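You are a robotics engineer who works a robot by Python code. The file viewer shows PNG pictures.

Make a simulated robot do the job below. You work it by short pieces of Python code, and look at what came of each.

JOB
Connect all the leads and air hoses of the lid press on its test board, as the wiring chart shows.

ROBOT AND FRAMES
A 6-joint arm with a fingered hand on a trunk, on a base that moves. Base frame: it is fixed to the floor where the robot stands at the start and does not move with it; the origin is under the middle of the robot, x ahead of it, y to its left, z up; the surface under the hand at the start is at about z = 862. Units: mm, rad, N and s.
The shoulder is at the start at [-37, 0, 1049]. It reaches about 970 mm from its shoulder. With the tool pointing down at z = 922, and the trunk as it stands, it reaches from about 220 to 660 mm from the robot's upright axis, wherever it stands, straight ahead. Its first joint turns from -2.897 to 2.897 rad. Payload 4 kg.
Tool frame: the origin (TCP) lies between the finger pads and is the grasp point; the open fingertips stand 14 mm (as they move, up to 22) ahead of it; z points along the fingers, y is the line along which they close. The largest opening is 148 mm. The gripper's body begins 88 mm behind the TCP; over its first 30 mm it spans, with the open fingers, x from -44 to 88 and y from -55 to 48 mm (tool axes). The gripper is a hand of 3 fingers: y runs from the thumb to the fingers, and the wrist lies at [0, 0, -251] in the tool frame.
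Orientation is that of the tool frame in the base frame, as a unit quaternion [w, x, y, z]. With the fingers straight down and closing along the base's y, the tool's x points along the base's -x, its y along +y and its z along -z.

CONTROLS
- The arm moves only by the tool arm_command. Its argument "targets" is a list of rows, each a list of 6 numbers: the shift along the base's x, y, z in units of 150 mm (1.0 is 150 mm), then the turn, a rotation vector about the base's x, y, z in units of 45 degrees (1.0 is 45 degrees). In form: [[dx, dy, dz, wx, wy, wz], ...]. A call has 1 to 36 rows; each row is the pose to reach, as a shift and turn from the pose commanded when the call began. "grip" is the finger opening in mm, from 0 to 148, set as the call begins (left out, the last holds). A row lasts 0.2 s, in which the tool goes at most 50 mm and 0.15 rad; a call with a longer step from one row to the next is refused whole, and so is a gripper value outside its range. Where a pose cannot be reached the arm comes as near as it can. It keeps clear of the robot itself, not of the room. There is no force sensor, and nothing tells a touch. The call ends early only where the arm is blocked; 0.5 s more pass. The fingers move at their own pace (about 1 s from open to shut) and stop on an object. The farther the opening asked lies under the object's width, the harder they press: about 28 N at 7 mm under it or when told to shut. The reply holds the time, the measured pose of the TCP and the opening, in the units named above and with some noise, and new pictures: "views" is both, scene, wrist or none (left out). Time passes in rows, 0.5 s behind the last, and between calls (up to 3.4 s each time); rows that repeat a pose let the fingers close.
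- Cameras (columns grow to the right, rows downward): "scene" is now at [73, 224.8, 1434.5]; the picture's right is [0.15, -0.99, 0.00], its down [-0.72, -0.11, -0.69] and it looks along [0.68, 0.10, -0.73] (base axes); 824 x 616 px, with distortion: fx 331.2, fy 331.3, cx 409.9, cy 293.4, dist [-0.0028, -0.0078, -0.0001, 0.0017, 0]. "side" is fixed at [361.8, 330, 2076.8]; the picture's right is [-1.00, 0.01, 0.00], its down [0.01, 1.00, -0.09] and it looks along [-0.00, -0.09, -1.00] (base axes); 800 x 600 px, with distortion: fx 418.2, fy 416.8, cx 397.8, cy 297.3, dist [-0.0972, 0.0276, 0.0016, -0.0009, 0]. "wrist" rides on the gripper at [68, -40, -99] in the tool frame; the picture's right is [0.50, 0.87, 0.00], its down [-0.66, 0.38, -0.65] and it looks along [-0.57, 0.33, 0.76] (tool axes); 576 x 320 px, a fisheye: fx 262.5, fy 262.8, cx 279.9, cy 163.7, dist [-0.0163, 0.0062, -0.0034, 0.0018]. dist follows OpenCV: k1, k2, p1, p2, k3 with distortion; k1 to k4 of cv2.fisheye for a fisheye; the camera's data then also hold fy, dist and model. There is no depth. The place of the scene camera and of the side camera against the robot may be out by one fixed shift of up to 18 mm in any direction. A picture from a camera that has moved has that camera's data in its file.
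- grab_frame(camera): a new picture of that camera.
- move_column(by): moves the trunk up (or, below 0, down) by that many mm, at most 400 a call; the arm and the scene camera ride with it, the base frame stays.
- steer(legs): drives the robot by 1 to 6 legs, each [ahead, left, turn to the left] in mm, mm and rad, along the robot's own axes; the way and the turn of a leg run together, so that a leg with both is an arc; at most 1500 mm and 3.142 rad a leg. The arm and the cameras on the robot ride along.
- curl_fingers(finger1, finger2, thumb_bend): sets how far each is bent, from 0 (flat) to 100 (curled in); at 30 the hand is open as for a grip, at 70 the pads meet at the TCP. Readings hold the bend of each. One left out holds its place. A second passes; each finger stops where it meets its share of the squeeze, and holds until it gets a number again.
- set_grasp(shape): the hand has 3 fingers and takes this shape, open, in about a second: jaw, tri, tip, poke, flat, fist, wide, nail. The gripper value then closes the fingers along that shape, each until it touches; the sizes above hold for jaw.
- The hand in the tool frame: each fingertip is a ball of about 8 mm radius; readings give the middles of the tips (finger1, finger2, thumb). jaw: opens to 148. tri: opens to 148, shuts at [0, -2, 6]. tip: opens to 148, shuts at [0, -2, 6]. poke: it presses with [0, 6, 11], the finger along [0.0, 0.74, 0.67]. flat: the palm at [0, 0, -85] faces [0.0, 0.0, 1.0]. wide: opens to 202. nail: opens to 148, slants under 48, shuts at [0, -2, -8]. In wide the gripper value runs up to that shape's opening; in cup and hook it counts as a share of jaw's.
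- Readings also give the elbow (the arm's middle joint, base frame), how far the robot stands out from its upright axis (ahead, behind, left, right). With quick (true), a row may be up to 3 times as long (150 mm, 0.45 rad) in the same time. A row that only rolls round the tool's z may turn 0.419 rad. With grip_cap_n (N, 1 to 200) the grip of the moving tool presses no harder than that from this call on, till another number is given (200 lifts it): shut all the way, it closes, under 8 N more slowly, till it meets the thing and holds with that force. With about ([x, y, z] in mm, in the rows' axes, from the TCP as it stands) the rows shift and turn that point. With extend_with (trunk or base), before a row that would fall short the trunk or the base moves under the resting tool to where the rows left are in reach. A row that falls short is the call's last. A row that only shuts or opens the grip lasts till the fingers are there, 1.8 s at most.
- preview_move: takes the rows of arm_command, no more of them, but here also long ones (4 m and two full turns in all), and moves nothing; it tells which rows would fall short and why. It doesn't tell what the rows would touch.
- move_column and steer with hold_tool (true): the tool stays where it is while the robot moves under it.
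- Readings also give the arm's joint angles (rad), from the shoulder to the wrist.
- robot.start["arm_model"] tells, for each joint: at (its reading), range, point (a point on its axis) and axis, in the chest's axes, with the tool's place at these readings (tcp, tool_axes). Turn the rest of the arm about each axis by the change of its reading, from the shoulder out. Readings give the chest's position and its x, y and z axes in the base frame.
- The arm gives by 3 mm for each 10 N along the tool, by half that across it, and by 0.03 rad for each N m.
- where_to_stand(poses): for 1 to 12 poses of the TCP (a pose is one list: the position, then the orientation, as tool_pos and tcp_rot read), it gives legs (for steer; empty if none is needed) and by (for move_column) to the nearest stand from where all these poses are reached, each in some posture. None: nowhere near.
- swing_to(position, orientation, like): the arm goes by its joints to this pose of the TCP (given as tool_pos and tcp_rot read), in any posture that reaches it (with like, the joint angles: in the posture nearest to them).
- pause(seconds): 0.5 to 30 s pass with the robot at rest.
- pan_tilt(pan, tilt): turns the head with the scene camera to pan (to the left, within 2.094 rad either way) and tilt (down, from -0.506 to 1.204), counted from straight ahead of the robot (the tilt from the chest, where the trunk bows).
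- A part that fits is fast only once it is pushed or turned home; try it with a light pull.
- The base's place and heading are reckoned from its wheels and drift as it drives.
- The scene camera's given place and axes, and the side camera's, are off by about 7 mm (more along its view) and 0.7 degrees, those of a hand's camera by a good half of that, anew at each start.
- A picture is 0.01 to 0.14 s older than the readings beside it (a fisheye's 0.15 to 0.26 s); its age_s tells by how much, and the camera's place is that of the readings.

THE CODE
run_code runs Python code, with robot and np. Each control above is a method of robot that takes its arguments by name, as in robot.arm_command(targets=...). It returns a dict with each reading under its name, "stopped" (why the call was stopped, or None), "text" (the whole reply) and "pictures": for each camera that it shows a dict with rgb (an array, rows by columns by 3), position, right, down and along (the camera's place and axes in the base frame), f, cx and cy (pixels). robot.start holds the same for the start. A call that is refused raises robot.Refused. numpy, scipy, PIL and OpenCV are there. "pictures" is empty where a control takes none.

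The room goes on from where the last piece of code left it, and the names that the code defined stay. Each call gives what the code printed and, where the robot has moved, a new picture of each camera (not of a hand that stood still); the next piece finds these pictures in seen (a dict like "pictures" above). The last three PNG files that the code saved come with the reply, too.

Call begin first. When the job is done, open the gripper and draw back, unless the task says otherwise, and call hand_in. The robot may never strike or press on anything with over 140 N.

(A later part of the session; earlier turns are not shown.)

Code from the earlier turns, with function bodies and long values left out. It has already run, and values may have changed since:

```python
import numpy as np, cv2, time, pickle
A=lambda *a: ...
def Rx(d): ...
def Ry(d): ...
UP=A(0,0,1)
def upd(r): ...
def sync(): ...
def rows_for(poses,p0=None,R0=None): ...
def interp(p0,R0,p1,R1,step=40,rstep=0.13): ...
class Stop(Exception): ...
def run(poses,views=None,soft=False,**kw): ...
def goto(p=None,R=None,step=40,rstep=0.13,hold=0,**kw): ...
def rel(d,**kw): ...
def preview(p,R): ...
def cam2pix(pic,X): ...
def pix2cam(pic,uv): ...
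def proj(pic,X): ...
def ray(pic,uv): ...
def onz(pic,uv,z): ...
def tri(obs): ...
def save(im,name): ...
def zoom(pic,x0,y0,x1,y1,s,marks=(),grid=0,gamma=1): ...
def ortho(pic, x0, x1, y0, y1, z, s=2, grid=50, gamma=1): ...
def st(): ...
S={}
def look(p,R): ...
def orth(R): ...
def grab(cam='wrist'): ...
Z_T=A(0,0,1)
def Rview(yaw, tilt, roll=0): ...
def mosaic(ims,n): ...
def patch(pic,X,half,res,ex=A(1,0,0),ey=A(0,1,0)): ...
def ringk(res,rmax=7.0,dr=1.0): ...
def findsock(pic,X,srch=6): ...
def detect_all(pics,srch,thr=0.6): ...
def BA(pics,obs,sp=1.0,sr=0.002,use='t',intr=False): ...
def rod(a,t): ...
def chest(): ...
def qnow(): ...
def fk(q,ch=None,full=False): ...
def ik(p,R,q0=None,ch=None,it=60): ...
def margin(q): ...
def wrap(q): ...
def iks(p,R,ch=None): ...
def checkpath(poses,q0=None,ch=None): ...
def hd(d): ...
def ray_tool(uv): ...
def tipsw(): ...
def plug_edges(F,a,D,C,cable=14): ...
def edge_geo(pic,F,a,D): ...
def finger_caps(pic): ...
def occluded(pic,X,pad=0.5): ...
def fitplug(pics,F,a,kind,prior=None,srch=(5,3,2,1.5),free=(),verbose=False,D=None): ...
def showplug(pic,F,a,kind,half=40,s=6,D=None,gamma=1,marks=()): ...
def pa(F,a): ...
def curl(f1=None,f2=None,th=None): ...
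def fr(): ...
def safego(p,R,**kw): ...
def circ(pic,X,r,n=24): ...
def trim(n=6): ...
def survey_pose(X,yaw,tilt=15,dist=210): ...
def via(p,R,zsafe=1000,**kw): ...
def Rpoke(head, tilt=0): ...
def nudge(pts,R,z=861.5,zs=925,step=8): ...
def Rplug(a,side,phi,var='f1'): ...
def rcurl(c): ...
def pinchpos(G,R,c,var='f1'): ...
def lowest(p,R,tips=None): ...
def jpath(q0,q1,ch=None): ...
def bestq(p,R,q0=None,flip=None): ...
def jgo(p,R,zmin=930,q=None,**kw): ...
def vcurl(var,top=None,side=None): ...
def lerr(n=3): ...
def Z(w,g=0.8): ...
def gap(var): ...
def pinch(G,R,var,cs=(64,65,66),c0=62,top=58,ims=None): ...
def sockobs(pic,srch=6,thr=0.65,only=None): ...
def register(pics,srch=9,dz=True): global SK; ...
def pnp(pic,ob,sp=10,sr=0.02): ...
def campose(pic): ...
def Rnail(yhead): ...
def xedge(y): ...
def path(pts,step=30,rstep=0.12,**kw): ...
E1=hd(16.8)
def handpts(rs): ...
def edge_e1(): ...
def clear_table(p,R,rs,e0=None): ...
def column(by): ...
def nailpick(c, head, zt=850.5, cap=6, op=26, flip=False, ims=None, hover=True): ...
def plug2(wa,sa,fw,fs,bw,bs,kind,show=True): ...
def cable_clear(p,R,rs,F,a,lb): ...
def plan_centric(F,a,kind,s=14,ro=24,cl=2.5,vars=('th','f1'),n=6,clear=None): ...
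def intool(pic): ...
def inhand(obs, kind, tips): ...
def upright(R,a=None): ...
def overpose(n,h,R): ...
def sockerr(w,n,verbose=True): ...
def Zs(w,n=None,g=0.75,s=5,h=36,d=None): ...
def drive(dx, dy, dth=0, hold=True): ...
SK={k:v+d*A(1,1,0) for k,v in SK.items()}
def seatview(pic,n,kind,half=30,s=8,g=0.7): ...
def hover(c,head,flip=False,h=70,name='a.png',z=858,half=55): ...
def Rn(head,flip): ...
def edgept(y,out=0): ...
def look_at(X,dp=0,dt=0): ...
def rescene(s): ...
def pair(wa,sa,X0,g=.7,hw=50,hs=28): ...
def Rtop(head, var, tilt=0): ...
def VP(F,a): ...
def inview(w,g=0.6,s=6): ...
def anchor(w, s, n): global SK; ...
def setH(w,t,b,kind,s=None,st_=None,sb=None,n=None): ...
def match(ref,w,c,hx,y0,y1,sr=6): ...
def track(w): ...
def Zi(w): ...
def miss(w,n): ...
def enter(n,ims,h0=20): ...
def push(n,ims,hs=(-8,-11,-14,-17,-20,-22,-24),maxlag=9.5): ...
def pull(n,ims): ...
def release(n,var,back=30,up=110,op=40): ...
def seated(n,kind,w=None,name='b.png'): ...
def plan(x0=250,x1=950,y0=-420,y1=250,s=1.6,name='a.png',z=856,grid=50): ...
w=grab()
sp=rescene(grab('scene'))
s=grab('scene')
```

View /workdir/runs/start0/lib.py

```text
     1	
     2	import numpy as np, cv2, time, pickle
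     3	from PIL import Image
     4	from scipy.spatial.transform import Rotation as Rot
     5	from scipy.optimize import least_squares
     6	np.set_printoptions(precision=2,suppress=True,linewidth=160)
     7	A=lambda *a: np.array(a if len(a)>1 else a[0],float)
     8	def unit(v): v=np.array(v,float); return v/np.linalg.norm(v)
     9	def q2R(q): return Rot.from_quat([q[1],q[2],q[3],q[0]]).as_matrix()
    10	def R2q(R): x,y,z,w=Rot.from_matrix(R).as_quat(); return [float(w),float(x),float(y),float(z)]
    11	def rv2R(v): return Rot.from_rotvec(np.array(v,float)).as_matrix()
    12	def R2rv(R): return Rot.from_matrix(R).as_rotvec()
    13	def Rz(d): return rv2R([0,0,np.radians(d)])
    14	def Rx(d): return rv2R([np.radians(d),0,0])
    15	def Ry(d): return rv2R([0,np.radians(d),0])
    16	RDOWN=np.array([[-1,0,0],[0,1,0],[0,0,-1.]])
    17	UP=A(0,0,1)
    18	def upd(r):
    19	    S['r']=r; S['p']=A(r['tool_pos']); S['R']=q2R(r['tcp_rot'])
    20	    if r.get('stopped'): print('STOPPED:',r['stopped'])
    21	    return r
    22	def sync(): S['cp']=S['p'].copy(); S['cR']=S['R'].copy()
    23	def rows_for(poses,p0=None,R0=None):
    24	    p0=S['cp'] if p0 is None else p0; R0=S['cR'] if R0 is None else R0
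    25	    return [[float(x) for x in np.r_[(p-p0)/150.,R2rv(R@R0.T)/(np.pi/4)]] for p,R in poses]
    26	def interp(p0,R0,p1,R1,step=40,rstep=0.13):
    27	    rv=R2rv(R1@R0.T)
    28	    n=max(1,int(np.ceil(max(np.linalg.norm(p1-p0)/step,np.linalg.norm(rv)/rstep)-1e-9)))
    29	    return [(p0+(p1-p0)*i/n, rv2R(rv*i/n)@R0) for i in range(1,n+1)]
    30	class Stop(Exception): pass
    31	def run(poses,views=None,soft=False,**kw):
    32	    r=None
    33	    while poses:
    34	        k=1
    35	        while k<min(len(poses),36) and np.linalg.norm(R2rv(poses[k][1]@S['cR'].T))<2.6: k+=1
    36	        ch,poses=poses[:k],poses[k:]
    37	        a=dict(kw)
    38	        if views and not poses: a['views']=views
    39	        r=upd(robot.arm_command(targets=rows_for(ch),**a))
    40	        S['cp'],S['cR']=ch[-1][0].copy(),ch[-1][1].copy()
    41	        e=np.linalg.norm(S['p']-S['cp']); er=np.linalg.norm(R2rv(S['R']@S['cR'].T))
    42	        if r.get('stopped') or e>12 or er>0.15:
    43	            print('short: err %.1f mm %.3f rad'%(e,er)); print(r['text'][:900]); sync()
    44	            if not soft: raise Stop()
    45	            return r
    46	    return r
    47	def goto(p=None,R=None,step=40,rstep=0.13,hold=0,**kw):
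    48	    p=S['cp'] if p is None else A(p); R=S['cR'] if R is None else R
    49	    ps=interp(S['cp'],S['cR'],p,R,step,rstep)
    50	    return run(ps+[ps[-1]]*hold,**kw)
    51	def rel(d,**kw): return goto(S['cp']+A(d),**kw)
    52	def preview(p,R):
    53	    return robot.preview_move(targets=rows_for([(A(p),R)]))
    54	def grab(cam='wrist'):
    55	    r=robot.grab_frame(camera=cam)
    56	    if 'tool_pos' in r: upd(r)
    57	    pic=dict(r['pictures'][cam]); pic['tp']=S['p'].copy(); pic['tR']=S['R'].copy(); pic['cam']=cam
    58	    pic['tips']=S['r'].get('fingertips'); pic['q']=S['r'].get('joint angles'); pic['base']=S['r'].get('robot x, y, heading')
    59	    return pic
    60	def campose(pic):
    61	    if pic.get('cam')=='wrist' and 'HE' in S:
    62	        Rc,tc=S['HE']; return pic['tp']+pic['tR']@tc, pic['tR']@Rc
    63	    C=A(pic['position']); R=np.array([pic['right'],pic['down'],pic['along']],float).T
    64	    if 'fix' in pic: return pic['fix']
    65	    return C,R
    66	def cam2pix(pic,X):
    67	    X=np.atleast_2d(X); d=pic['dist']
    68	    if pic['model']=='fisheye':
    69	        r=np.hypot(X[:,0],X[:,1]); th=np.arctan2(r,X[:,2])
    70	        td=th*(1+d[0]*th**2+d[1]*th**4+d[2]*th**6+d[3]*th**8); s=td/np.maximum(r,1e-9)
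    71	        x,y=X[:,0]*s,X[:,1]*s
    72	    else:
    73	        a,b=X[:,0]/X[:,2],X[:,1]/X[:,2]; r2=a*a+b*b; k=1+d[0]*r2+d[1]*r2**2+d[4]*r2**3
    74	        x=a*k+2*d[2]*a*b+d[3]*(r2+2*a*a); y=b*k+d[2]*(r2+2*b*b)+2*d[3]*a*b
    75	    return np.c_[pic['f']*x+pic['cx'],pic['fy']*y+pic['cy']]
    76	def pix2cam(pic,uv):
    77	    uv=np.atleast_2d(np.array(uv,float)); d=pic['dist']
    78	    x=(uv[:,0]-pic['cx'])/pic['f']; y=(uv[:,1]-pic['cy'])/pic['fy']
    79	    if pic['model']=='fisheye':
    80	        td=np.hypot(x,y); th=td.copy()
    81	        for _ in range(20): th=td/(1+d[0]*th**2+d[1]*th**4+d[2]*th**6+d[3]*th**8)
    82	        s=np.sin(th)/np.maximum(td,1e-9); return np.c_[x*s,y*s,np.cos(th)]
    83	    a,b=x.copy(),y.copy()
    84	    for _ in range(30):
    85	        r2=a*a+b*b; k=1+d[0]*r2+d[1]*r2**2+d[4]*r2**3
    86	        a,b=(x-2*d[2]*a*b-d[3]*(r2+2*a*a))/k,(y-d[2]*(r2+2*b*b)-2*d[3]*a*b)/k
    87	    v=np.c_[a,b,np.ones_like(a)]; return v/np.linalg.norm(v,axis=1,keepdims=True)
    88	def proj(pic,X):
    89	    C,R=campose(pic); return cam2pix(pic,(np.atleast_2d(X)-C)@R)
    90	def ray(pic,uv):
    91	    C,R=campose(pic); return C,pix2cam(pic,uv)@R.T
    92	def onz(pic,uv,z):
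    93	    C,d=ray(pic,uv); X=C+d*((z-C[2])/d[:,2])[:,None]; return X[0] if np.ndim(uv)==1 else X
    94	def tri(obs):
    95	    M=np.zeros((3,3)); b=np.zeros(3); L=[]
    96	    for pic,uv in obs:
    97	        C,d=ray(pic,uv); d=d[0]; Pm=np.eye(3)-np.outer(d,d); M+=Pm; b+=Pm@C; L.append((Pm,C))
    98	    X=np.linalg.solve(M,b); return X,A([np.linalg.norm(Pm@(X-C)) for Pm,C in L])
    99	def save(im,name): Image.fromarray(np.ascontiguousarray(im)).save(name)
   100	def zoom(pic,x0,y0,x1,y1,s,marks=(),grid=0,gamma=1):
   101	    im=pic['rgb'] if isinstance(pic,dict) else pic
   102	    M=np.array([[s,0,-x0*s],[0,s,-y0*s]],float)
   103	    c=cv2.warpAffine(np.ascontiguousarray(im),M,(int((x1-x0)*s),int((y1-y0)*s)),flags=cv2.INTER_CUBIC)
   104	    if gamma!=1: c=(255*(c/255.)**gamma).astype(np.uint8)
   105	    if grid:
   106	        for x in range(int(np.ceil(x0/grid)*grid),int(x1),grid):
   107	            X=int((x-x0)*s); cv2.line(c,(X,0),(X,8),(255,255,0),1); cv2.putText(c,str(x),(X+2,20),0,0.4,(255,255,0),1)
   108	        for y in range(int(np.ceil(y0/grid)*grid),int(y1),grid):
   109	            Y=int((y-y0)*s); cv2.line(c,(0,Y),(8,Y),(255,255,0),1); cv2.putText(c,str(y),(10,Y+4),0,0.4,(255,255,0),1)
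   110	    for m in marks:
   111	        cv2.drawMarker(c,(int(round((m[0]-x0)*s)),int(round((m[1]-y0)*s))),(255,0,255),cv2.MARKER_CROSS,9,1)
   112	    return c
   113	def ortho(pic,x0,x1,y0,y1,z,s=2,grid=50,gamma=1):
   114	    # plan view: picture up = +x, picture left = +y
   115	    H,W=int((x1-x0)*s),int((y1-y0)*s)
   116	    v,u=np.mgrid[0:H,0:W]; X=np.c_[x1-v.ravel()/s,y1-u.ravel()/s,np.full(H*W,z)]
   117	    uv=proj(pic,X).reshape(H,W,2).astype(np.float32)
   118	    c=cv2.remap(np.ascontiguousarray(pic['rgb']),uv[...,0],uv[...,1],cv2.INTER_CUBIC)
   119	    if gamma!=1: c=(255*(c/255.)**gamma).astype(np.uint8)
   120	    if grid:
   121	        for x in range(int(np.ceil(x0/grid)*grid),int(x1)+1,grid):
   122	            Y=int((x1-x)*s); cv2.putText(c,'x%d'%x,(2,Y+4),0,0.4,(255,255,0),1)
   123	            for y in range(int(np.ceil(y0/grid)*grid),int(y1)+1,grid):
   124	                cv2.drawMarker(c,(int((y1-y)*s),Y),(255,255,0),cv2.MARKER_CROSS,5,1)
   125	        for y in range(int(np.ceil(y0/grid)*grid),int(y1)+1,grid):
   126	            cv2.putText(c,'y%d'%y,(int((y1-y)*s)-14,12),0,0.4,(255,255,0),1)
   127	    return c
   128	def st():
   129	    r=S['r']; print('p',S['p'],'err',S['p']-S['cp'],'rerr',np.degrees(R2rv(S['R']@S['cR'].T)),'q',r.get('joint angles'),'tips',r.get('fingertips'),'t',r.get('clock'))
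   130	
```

```python
import inspect
import types
fs=[(k,v) for k,v in list(globals().items()) if isinstance(v,types.FunctionType)]
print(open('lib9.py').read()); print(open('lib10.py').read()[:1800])
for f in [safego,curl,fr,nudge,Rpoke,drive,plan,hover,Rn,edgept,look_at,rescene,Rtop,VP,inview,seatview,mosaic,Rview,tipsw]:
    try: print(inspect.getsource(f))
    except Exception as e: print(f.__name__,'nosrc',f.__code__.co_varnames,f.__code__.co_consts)
w=grab(); s=rescene(grab('scene')); save(w['rgb'],'a.png'); save(s['rgb'],'b.png'); st()
```

```text
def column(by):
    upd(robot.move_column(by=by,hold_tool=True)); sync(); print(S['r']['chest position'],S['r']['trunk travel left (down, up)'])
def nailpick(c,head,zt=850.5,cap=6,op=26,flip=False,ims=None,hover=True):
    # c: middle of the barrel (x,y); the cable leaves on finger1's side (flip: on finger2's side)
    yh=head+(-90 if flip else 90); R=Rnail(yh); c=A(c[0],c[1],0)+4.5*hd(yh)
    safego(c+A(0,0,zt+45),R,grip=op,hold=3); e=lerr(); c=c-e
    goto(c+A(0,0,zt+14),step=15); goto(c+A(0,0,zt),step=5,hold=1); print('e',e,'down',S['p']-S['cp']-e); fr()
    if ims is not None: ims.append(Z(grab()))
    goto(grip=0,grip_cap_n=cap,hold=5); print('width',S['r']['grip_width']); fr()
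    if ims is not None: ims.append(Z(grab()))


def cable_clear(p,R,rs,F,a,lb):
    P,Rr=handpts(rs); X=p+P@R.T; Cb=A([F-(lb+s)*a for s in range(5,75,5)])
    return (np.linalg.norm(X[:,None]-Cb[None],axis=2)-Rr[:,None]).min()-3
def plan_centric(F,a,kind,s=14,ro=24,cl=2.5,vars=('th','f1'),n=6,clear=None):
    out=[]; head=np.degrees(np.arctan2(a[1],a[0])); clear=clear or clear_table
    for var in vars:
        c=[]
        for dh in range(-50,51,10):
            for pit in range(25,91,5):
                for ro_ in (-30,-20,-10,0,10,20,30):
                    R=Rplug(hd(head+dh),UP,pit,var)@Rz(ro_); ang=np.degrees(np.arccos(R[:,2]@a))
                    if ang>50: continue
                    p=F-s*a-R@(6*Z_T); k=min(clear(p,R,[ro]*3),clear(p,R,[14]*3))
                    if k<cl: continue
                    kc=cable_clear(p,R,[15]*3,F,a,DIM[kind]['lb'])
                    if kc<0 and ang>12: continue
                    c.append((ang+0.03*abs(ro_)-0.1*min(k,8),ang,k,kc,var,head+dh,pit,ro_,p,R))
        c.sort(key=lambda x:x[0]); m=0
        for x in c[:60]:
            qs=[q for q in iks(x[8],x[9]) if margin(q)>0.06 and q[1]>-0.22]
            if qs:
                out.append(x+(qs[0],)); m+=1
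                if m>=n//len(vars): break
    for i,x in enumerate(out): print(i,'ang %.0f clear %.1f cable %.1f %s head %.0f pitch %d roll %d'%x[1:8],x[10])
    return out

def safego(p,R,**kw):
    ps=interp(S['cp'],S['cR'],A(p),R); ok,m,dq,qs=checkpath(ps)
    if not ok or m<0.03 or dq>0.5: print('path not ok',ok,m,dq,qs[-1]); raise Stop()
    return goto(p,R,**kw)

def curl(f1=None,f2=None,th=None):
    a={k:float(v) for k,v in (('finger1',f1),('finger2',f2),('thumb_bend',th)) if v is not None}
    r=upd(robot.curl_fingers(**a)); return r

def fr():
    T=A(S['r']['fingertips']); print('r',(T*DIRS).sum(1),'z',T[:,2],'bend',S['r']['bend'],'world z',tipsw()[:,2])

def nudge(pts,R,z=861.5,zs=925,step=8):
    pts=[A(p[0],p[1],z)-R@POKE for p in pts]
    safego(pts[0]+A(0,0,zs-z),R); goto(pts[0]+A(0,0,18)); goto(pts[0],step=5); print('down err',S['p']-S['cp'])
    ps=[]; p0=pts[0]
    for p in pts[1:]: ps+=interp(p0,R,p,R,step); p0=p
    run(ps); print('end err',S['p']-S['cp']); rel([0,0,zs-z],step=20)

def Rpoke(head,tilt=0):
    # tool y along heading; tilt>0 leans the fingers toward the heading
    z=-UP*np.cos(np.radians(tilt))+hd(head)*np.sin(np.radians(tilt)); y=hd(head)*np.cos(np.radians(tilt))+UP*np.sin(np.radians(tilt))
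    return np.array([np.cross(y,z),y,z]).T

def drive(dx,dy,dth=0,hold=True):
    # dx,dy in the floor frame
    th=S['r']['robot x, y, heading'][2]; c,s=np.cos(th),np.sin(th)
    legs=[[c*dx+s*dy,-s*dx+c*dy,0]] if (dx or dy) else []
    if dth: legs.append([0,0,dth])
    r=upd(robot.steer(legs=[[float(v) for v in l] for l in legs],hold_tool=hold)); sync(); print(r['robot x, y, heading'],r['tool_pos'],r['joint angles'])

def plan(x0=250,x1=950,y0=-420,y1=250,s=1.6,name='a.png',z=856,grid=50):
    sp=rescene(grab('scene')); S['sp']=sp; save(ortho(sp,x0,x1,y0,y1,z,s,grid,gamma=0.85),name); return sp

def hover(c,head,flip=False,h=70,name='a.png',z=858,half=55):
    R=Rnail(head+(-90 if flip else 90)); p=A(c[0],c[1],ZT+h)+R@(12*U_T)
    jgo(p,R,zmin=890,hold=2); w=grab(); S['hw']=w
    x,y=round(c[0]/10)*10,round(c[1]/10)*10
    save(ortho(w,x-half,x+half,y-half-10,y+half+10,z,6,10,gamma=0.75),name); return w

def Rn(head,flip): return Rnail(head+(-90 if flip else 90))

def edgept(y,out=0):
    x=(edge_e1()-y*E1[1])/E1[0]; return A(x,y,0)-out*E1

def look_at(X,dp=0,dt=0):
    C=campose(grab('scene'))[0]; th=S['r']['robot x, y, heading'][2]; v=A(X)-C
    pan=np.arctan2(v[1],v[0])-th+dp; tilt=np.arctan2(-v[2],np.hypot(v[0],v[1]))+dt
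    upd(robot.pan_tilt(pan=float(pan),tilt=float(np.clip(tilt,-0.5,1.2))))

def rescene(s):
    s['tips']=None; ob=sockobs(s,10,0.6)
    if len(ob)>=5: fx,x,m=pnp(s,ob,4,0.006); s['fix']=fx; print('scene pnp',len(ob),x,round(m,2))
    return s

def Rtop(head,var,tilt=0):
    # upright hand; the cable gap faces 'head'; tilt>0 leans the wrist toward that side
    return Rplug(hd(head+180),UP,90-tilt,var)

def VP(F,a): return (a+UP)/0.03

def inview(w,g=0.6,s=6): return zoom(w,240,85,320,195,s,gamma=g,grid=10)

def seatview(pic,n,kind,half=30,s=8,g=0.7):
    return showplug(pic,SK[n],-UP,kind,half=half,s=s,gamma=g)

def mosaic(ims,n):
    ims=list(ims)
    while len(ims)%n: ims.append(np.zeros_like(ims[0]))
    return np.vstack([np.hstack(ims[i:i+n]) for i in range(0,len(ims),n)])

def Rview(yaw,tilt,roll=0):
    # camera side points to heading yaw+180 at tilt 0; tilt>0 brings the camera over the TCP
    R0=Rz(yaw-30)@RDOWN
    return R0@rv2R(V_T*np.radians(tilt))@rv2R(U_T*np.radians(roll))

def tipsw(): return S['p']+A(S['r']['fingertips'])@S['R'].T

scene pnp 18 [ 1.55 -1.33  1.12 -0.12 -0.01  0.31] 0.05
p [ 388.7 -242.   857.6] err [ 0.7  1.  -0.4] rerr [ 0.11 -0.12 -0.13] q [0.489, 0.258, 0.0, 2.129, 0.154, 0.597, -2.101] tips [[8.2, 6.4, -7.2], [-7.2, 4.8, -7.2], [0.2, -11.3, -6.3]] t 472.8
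at 475 s; pictures: a.png, b.png
```

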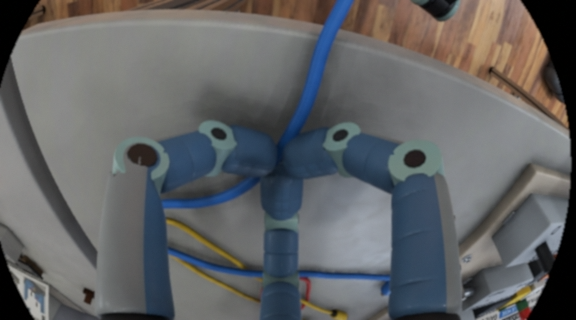

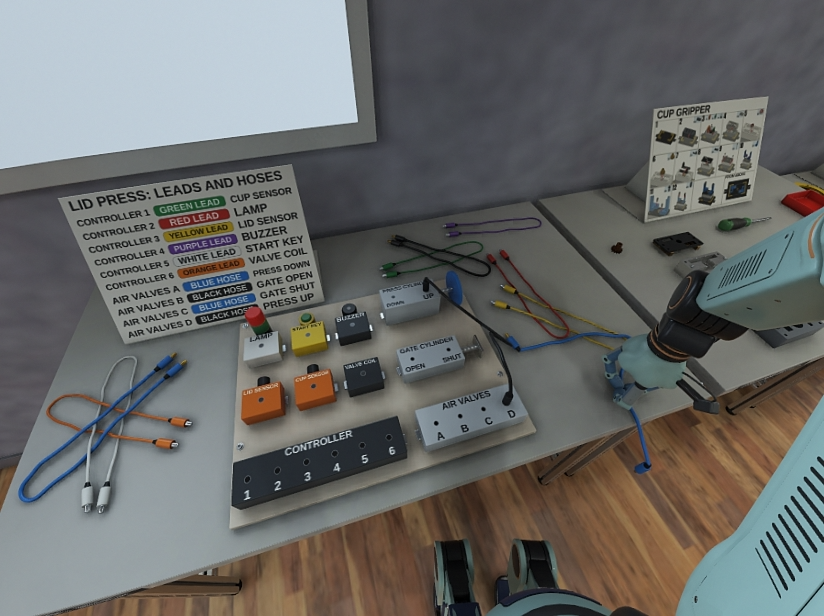

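```python
rel([0,0,-7],step=4,hold=1); goto(grip=26,hold=4); rel([0,0,60],step=15,hold=3); st()
w=grab(); s=rescene(grab('scene')); save(zoom(w,200,0,460,200,3,grid=20,gamma=0.8),'a.png'); save(zoom(s,560,340,720,500,5,grid=20,gamma=0.8),'b.png')
```

```text
p [ 388.8 -242.1  910. ] err [ 0.8  0.9 -1. ] rerr [ 0.    0.   -0.13] q [0.499, 0.154, 0.0, 2.093, 0.129, 0.738, -2.08] tips [[18.4, 10.8, -8.1], [-17.9, 11.4, -8.3], [0.1, -20.9, -7.2]] t 479.0
scene pnp 18 [ 1.57 -1.37  1.18 -0.14 -0.03  0.32] 0.05
at 479 s; pictures: scene, wrist, side, a.png, b.png
```

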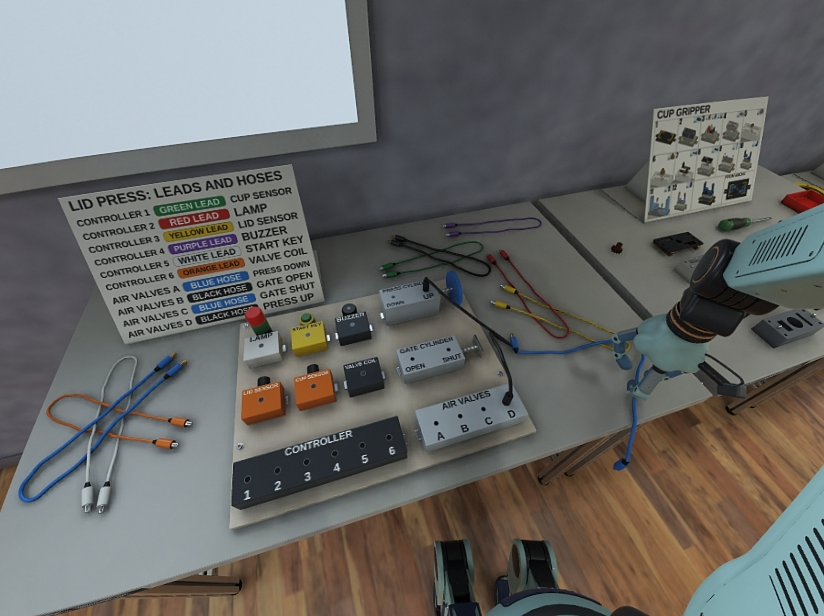

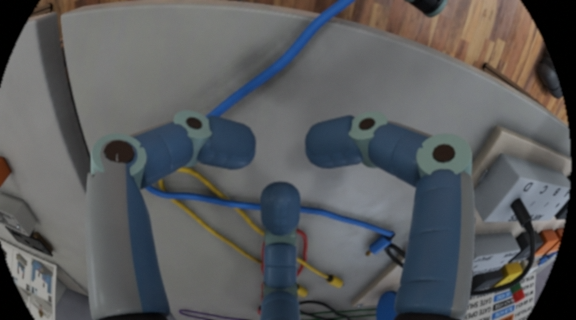

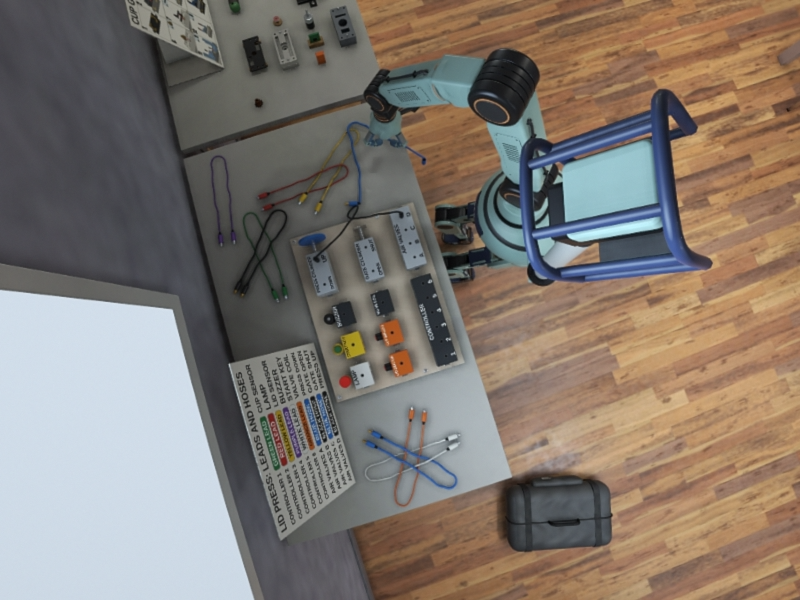

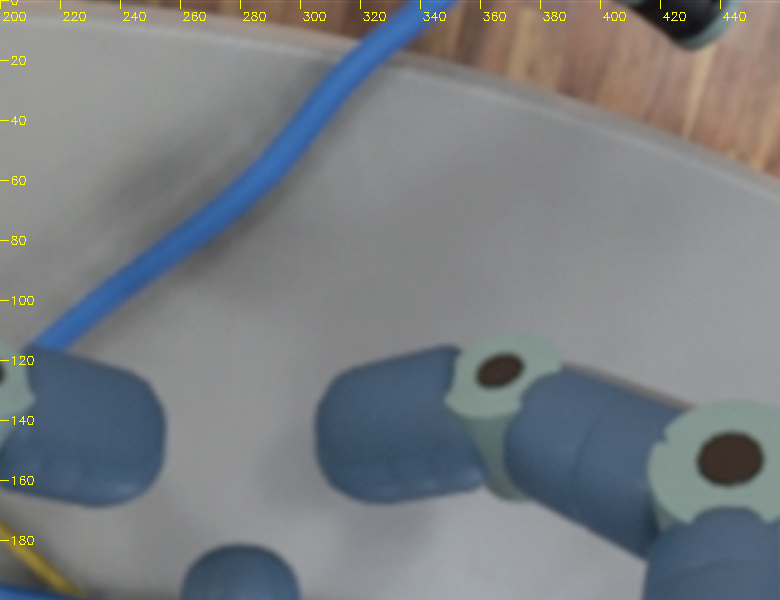

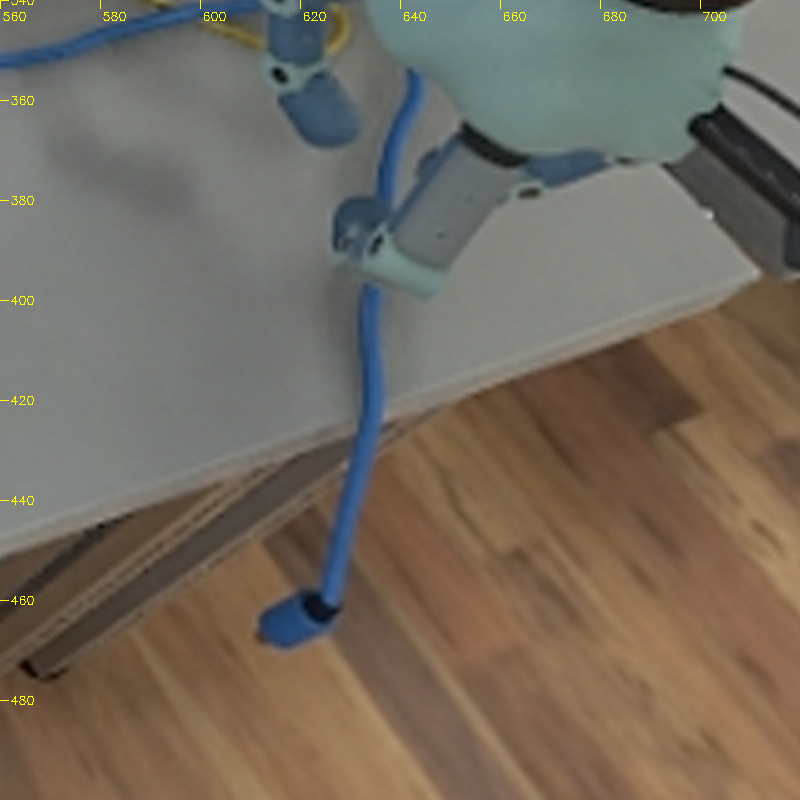

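```python
N=onz(s,(626,461),842); Ed=onz(s,(634,424),853); print(N,Ed,'out',edge_e1()-N@E1, 'cable heading',np.degrees(np.arctan2(*(Ed-N)[1::-1])))
upd(robot.set_grasp(shape='jaw'))
for g in (-30,-15,0,12):
    Rg=Rtop(g,'th',-7); print(g,iks(N+A(0,0,-15),Rg), clear_table(N+A(0,0,-24),Rg,[22]*3))
Rg=Rtop(-20,'th',-7)
print(qnow())
```

```text
[ 270.96 -209.69  842.  ] [ 328.58 -242.69  853.  ] out 45.7593358365491 cable heading -29.79474686253127
-30 [array([ 0.57,  0.11,  2.61,  0.6 ,  0.18, -0.62]), array([ 0.57,  0.11,  2.61, -2.54, -0.18,  2.53])] -4.219782214561528
-15 [array([ 0.6 ,  0.11,  2.61,  0.74,  0.21, -1.04]), array([ 0.6 ,  0.11,  2.61, -2.4 , -0.21,  2.1 ])] -0.053747841336642566
0 [array([ 0.63,  0.12,  2.6 ,  0.79,  0.25, -1.38]), array([ 0.63,  0.12,  2.6 , -2.35, -0.25,  1.76])] 6.880990819974436
12 [array([ 0.65,  0.13,  2.58,  0.79,  0.28, -1.6 ]), array([ 0.65,  0.13,  2.58, -2.35, -0.28,  1.54])] 13.995377560136625
[ 0.5   0.15  2.09  0.13  0.74 -2.08]
at 481 s; pictures: scene, wrist, side
```

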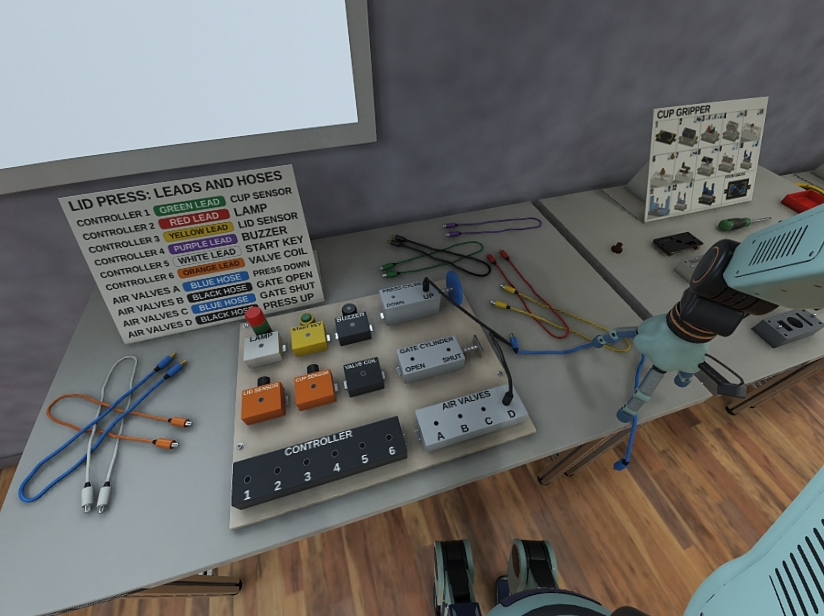

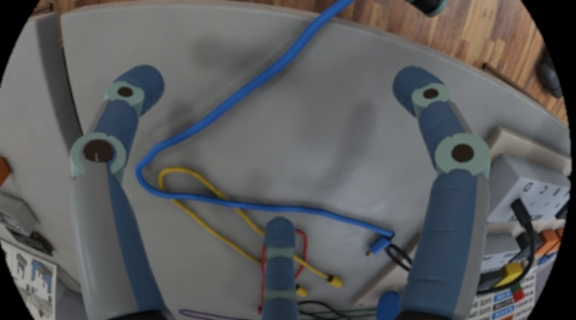

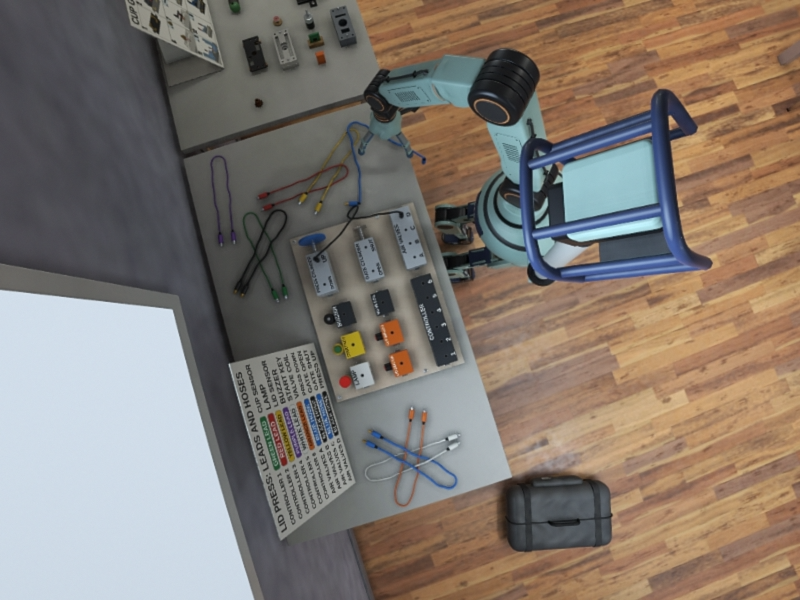

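```python
goto([350,-230,950],grip=50)
drive(-50,100)
look_at([380,-60,860])
Rg=Rtop(-8,'th',-7)
jgo(N+A(0,0,75)-25*E1,Rg,zmin=880,hold=3)
wa=grab(); sa=rescene(grab('scene'))
save(pair(wa,sa,N-A(0,0,18)),'a.png'); st()
```

```text
[5.5, 37.4, 0.004] [349.9, -229.0, 949.8] [0.67, 0.222, 0.0, 1.868, 0.143, 0.913, -2.243]
scene pnp 18 [ 5.1  -3.41  3.66  0.15  0.1   0.48] 0.04
p [ 247.6 -220.1  915.1] err [ 0.58 -3.18 -1.9 ] rerr [-0.24 -0.05 -0.14] q [0.859, 0.063, 0.0, 2.274, 0.372, 0.62, -0.997] tips [[28.6, 16.0, 5.7], [-29.8, 16.2, 6.1], [-0.3, -33.0, 6.5]] t 490.5
at 490 s; pictures: scene, wrist, side, a.png
```

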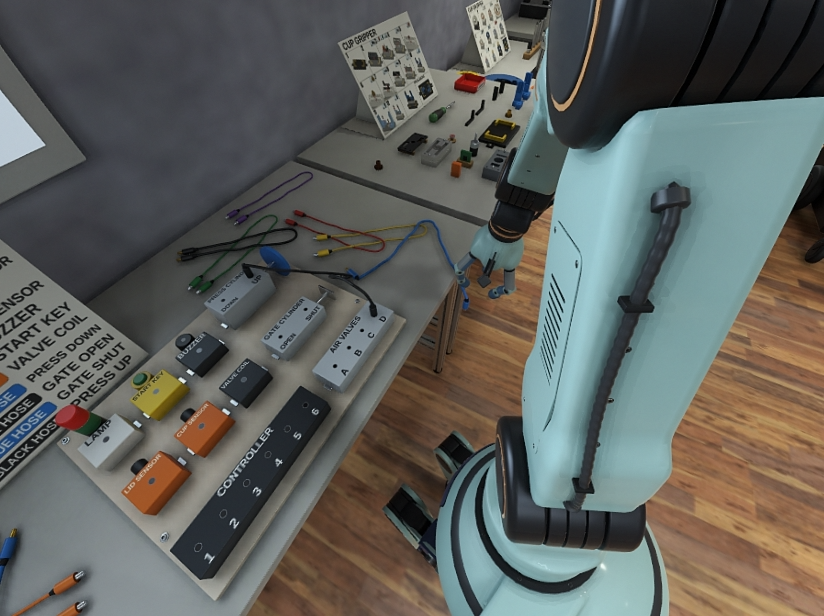

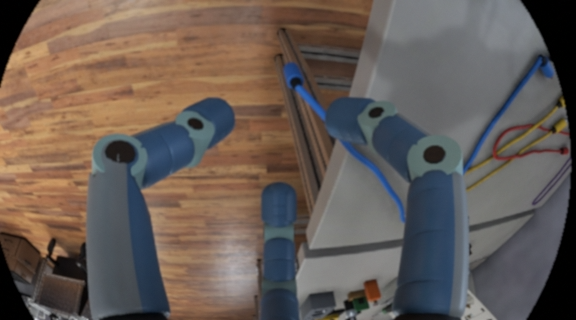

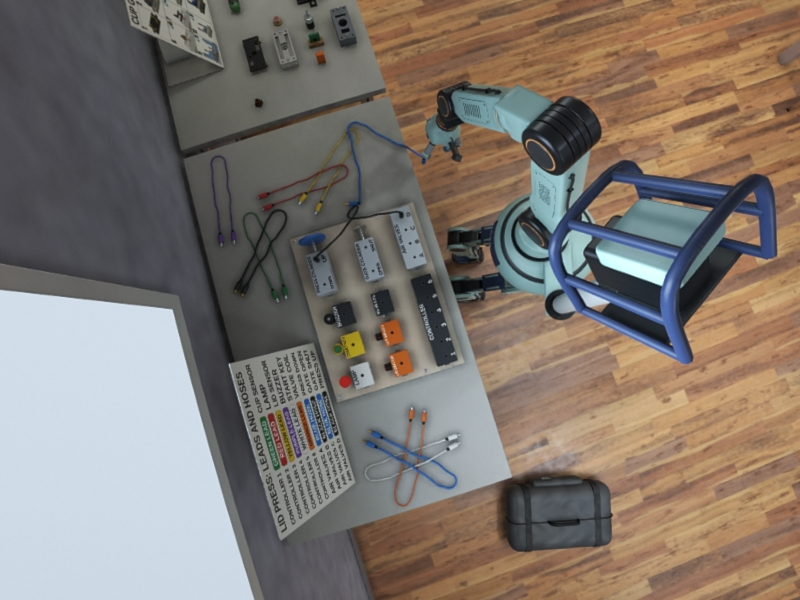

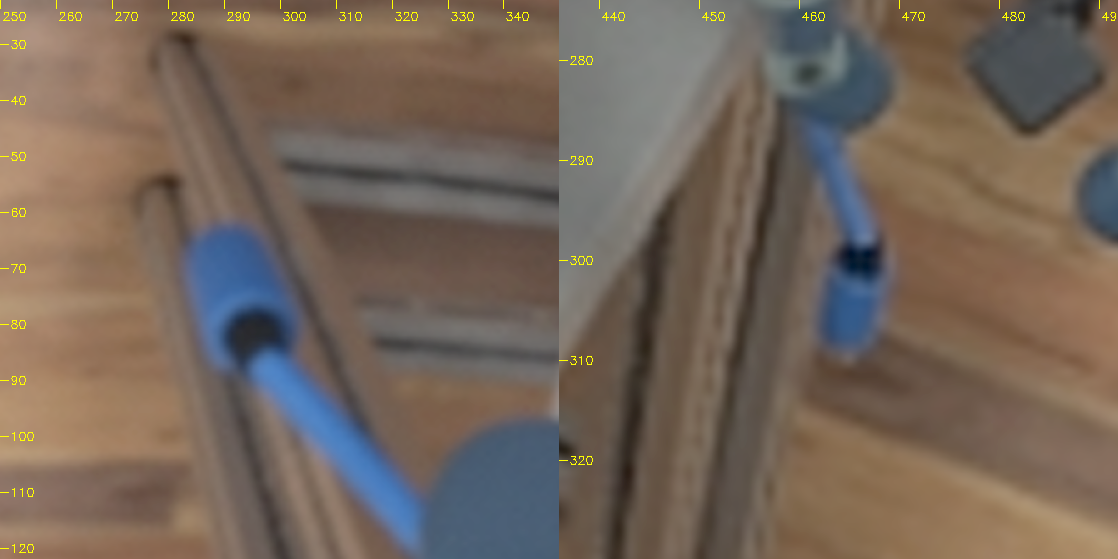

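```python
B,res=tri([(wa,(294.3,81.5)),(sa,(465.7,300.7))]); print(B,res)
F=B-A(0,0,24)
F,a,_=fitplug([wa],F,-UP,'hose',prior=lambda F_,a_:np.r_[VP(F_,a_),(F_[2]-F[2])/1.],srch=(4,3,2,1.5)); print(pa(F,a))
pg=F+A(0,0,14.5)-Rg@(6*Z_T)-E1
print(clear_table(pg,Rg,[22]*3))
safego(pg+A(0,0,50),Rg,grip=40,step=20,hold=3); wb=grab()
F,a,_=fitplug([wa,wb],F,-UP,'hose',prior=VP,srch=(5,3,2,1.5),verbose=True); print(pa(F,a))
save(np.hstack([showplug(wa,F,a,'hose'),showplug(wb,F,a,'hose')]),'a.png')
```

```text
[ 275.85 -223.04  812.47] [2.08 2.08]
F [ 273.09 -222.23  788.82] heading -94.1 pitch -87.6
3.7766053325121014
cost 31.4 n 93 {}
F [ 273.07 -221.71  789.36] heading -126.7 pitch -88.4
at 492 s; pictures: scene, wrist, side, a.png
```

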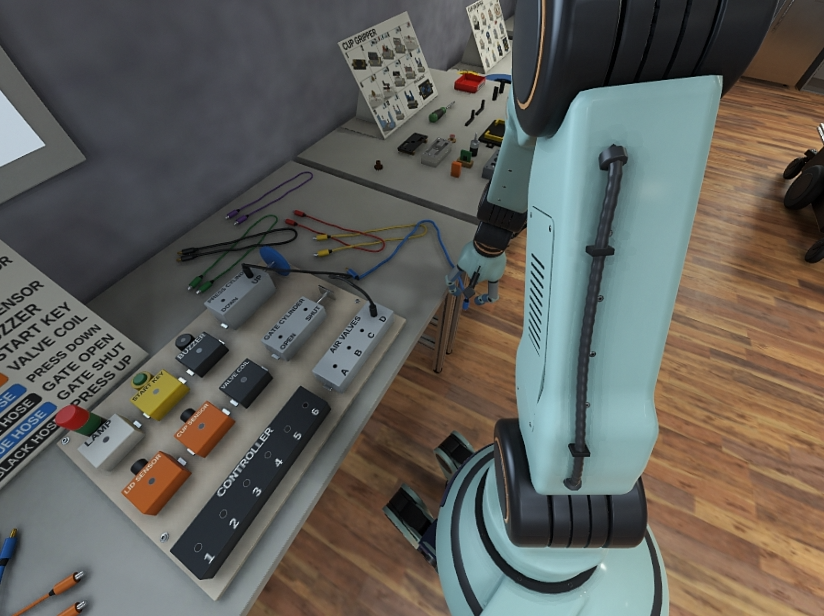

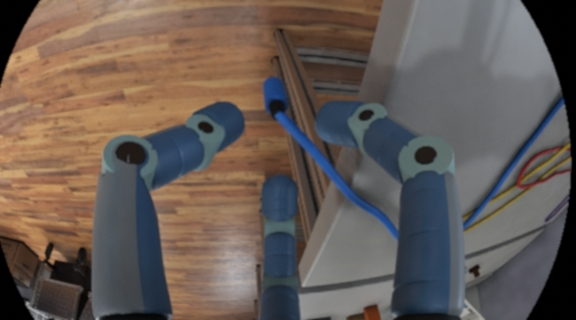

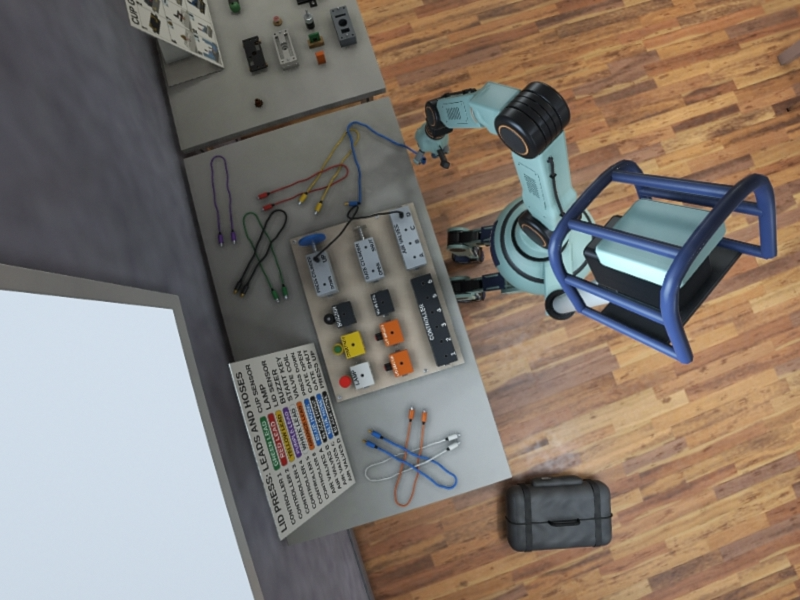

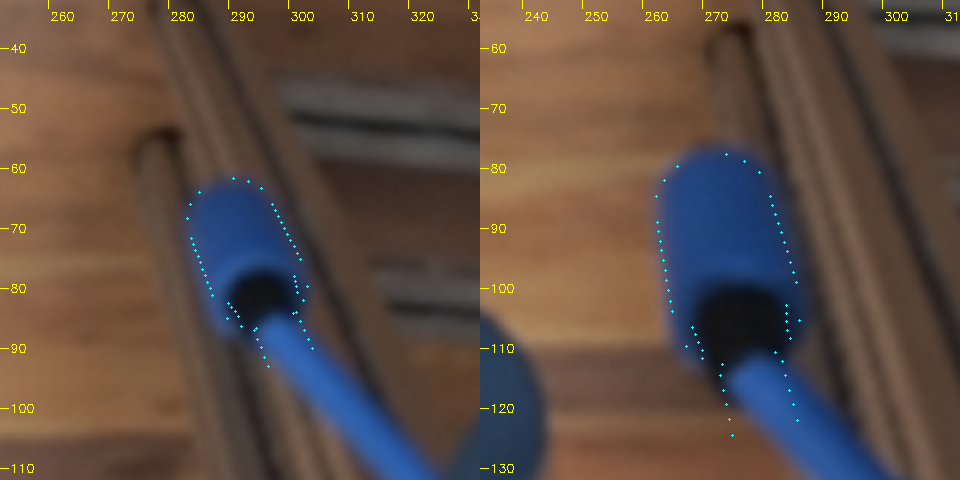

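```python
for g,t in((-8,-7),(-8,-12),(-2,-10),(3,-10)):
    R_=Rtop(g,'th',t); p_=F+A(0,0,14.5)-R_@(6*Z_T)-E1; print(g,t,clear_table(p_,R_,[22]*3),clear_table(p_+A(0,0,25),R_,[22]*3))
Rg=Rtop(-3,'th',-10); pg=F+A(0,0,14.5)-Rg@(6*Z_T)-0.5*E1
safego(pg+A(0,0,38),Rg,grip=28,hold=3); e=lerr(); print(e)
ims=[Z(grab())]
goto(pg-e+A(0,0,15),step=6); goto(pg-e,step=5,hold=1); ims.append(Z(grab())); print(S['p']-S['cp']-e)
goto(grip=0,grip_cap_n=5,hold=5); ims.append(Z(grab())); fr()
goto(grip=0,grip_cap_n=14,hold=3); ims.append(Z(grab())); fr()
save(mosaic(ims,4),'a.png')
```

```text
-8 -7 3.7067002540981964 10.757717256028755
-8 -12 7.753632950228319 12.922182017838896
-2 -10 9.483408427814705 14.5509548941798
3 -10 12.524301097826022 16.843116678375864
[-0.22 -0.93  1.23]
[ 0.54 -0.4  -0.27]
r [12.82 12.57 13.1 ] z [5.1 6.8 5.1] bend [68.0, 68.0, 67.0] world z [805.73 804.14 802.39]
r [10.83 11.75 12.1 ] z [4.3 6.1 5.3] bend [68.0, 68.0, 67.0] world z [806.51 804.72 802.37]
at 500 s; pictures: scene, wrist, side, a.png
```

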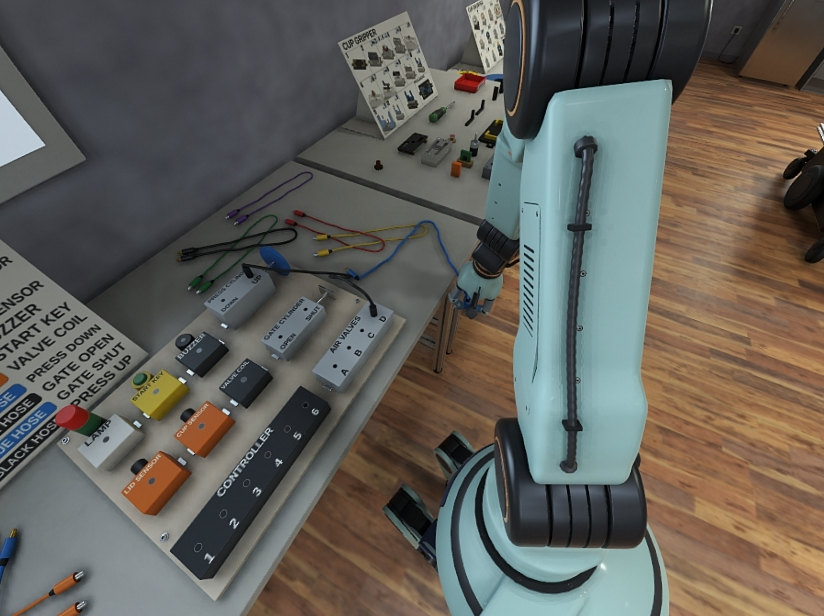

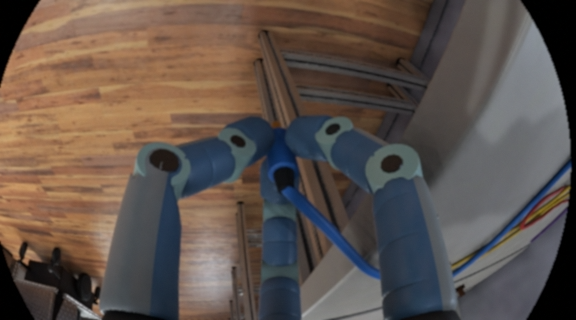

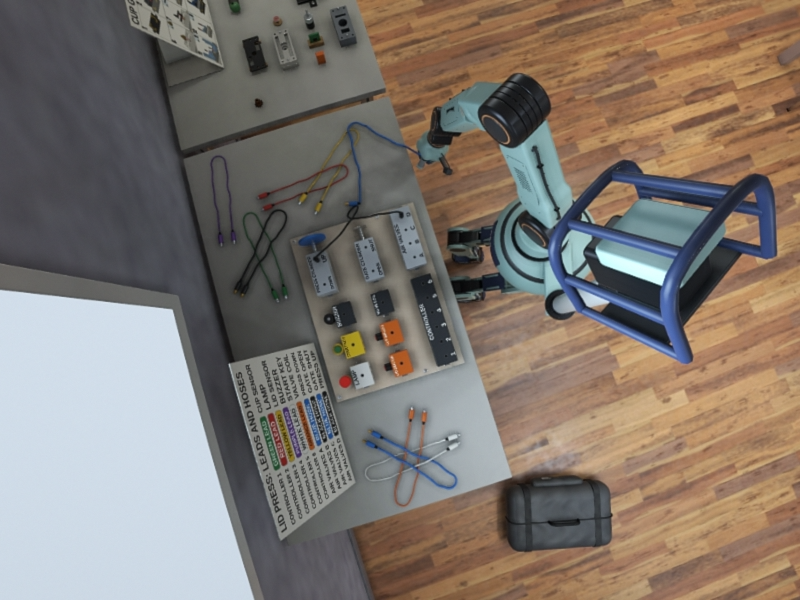

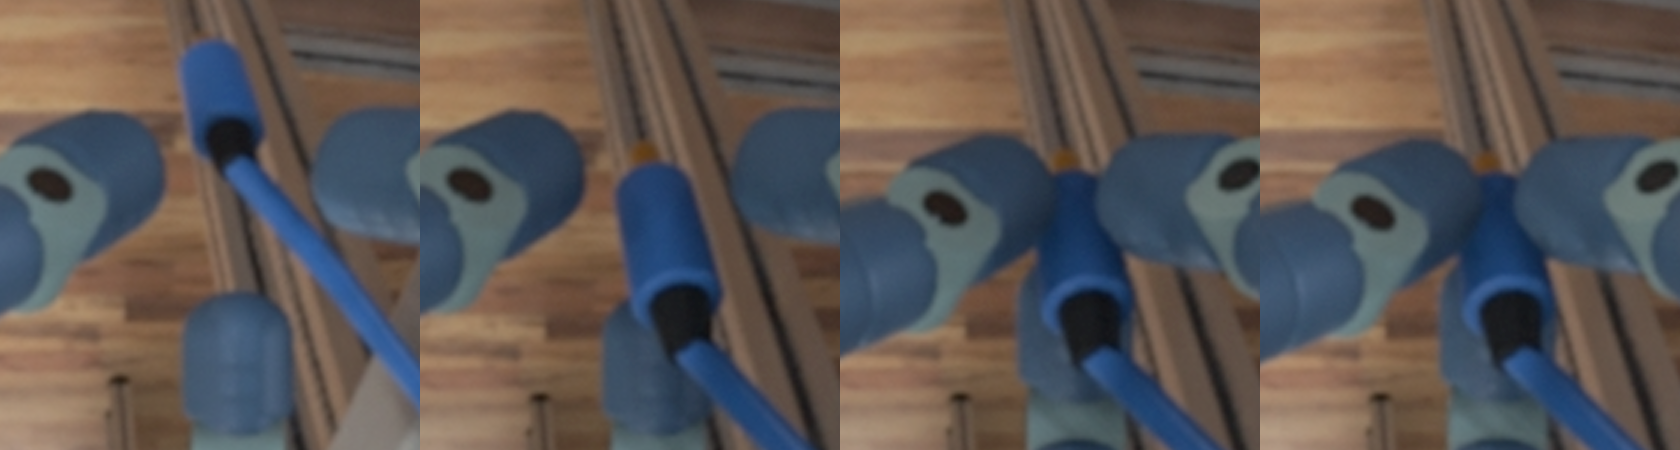

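```python
p0=S['cp'].copy()
R1=Rtop(-25,'th',-3); R2=Rtop(-73,'th',0)
path([(p0+A(0,0,70)-5*E1,Rg),(A(290,-215,960),R1),(A(370,-130,1030),Rtop(-50,'th',0))],step=25)
w=grab(); save(w['rgb'],'a.png'); fr()
path([(A(440,50,1030),R2),(SK['SHUT']+A(0,0,95),R2)],step=25); goto(hold=3)
w=grab(); s=grab('scene'); st()
c=proj(rescene(dict(s)),S['p']+S['R']@A(0,0,25))[0]
save(np.hstack([inview(w),zoom(s,int(c[0])-25,int(c[1])-30,int(c[0])+25,int(c[1])+30,11,grid=10,gamma=0.7)]),'b.png')
```

```text
r [10.83 11.75 12.1 ] z [4.3 6.1 5.3] bend [68.0, 68.0, 67.0] world z [1025.48 1023.73 1024.49]
p [450.   76.  991.8] err [-1.97 -3.2  -1.75] rerr [-0.02  0.11  0.14] q [-0.079, 0.171, 0.0, 1.752, -0.016, 1.037, 1.36] tips [[9.1, 5.9, 4.3], [-10.1, 6.0, 6.1], [-0.3, -12.1, 5.3]] t 507.0
scene pnp 18 [ 5.24 -3.75  3.9   0.02 -0.01  0.48] 0.04
at 507 s; pictures: scene, wrist, side, a.png, b.png
```

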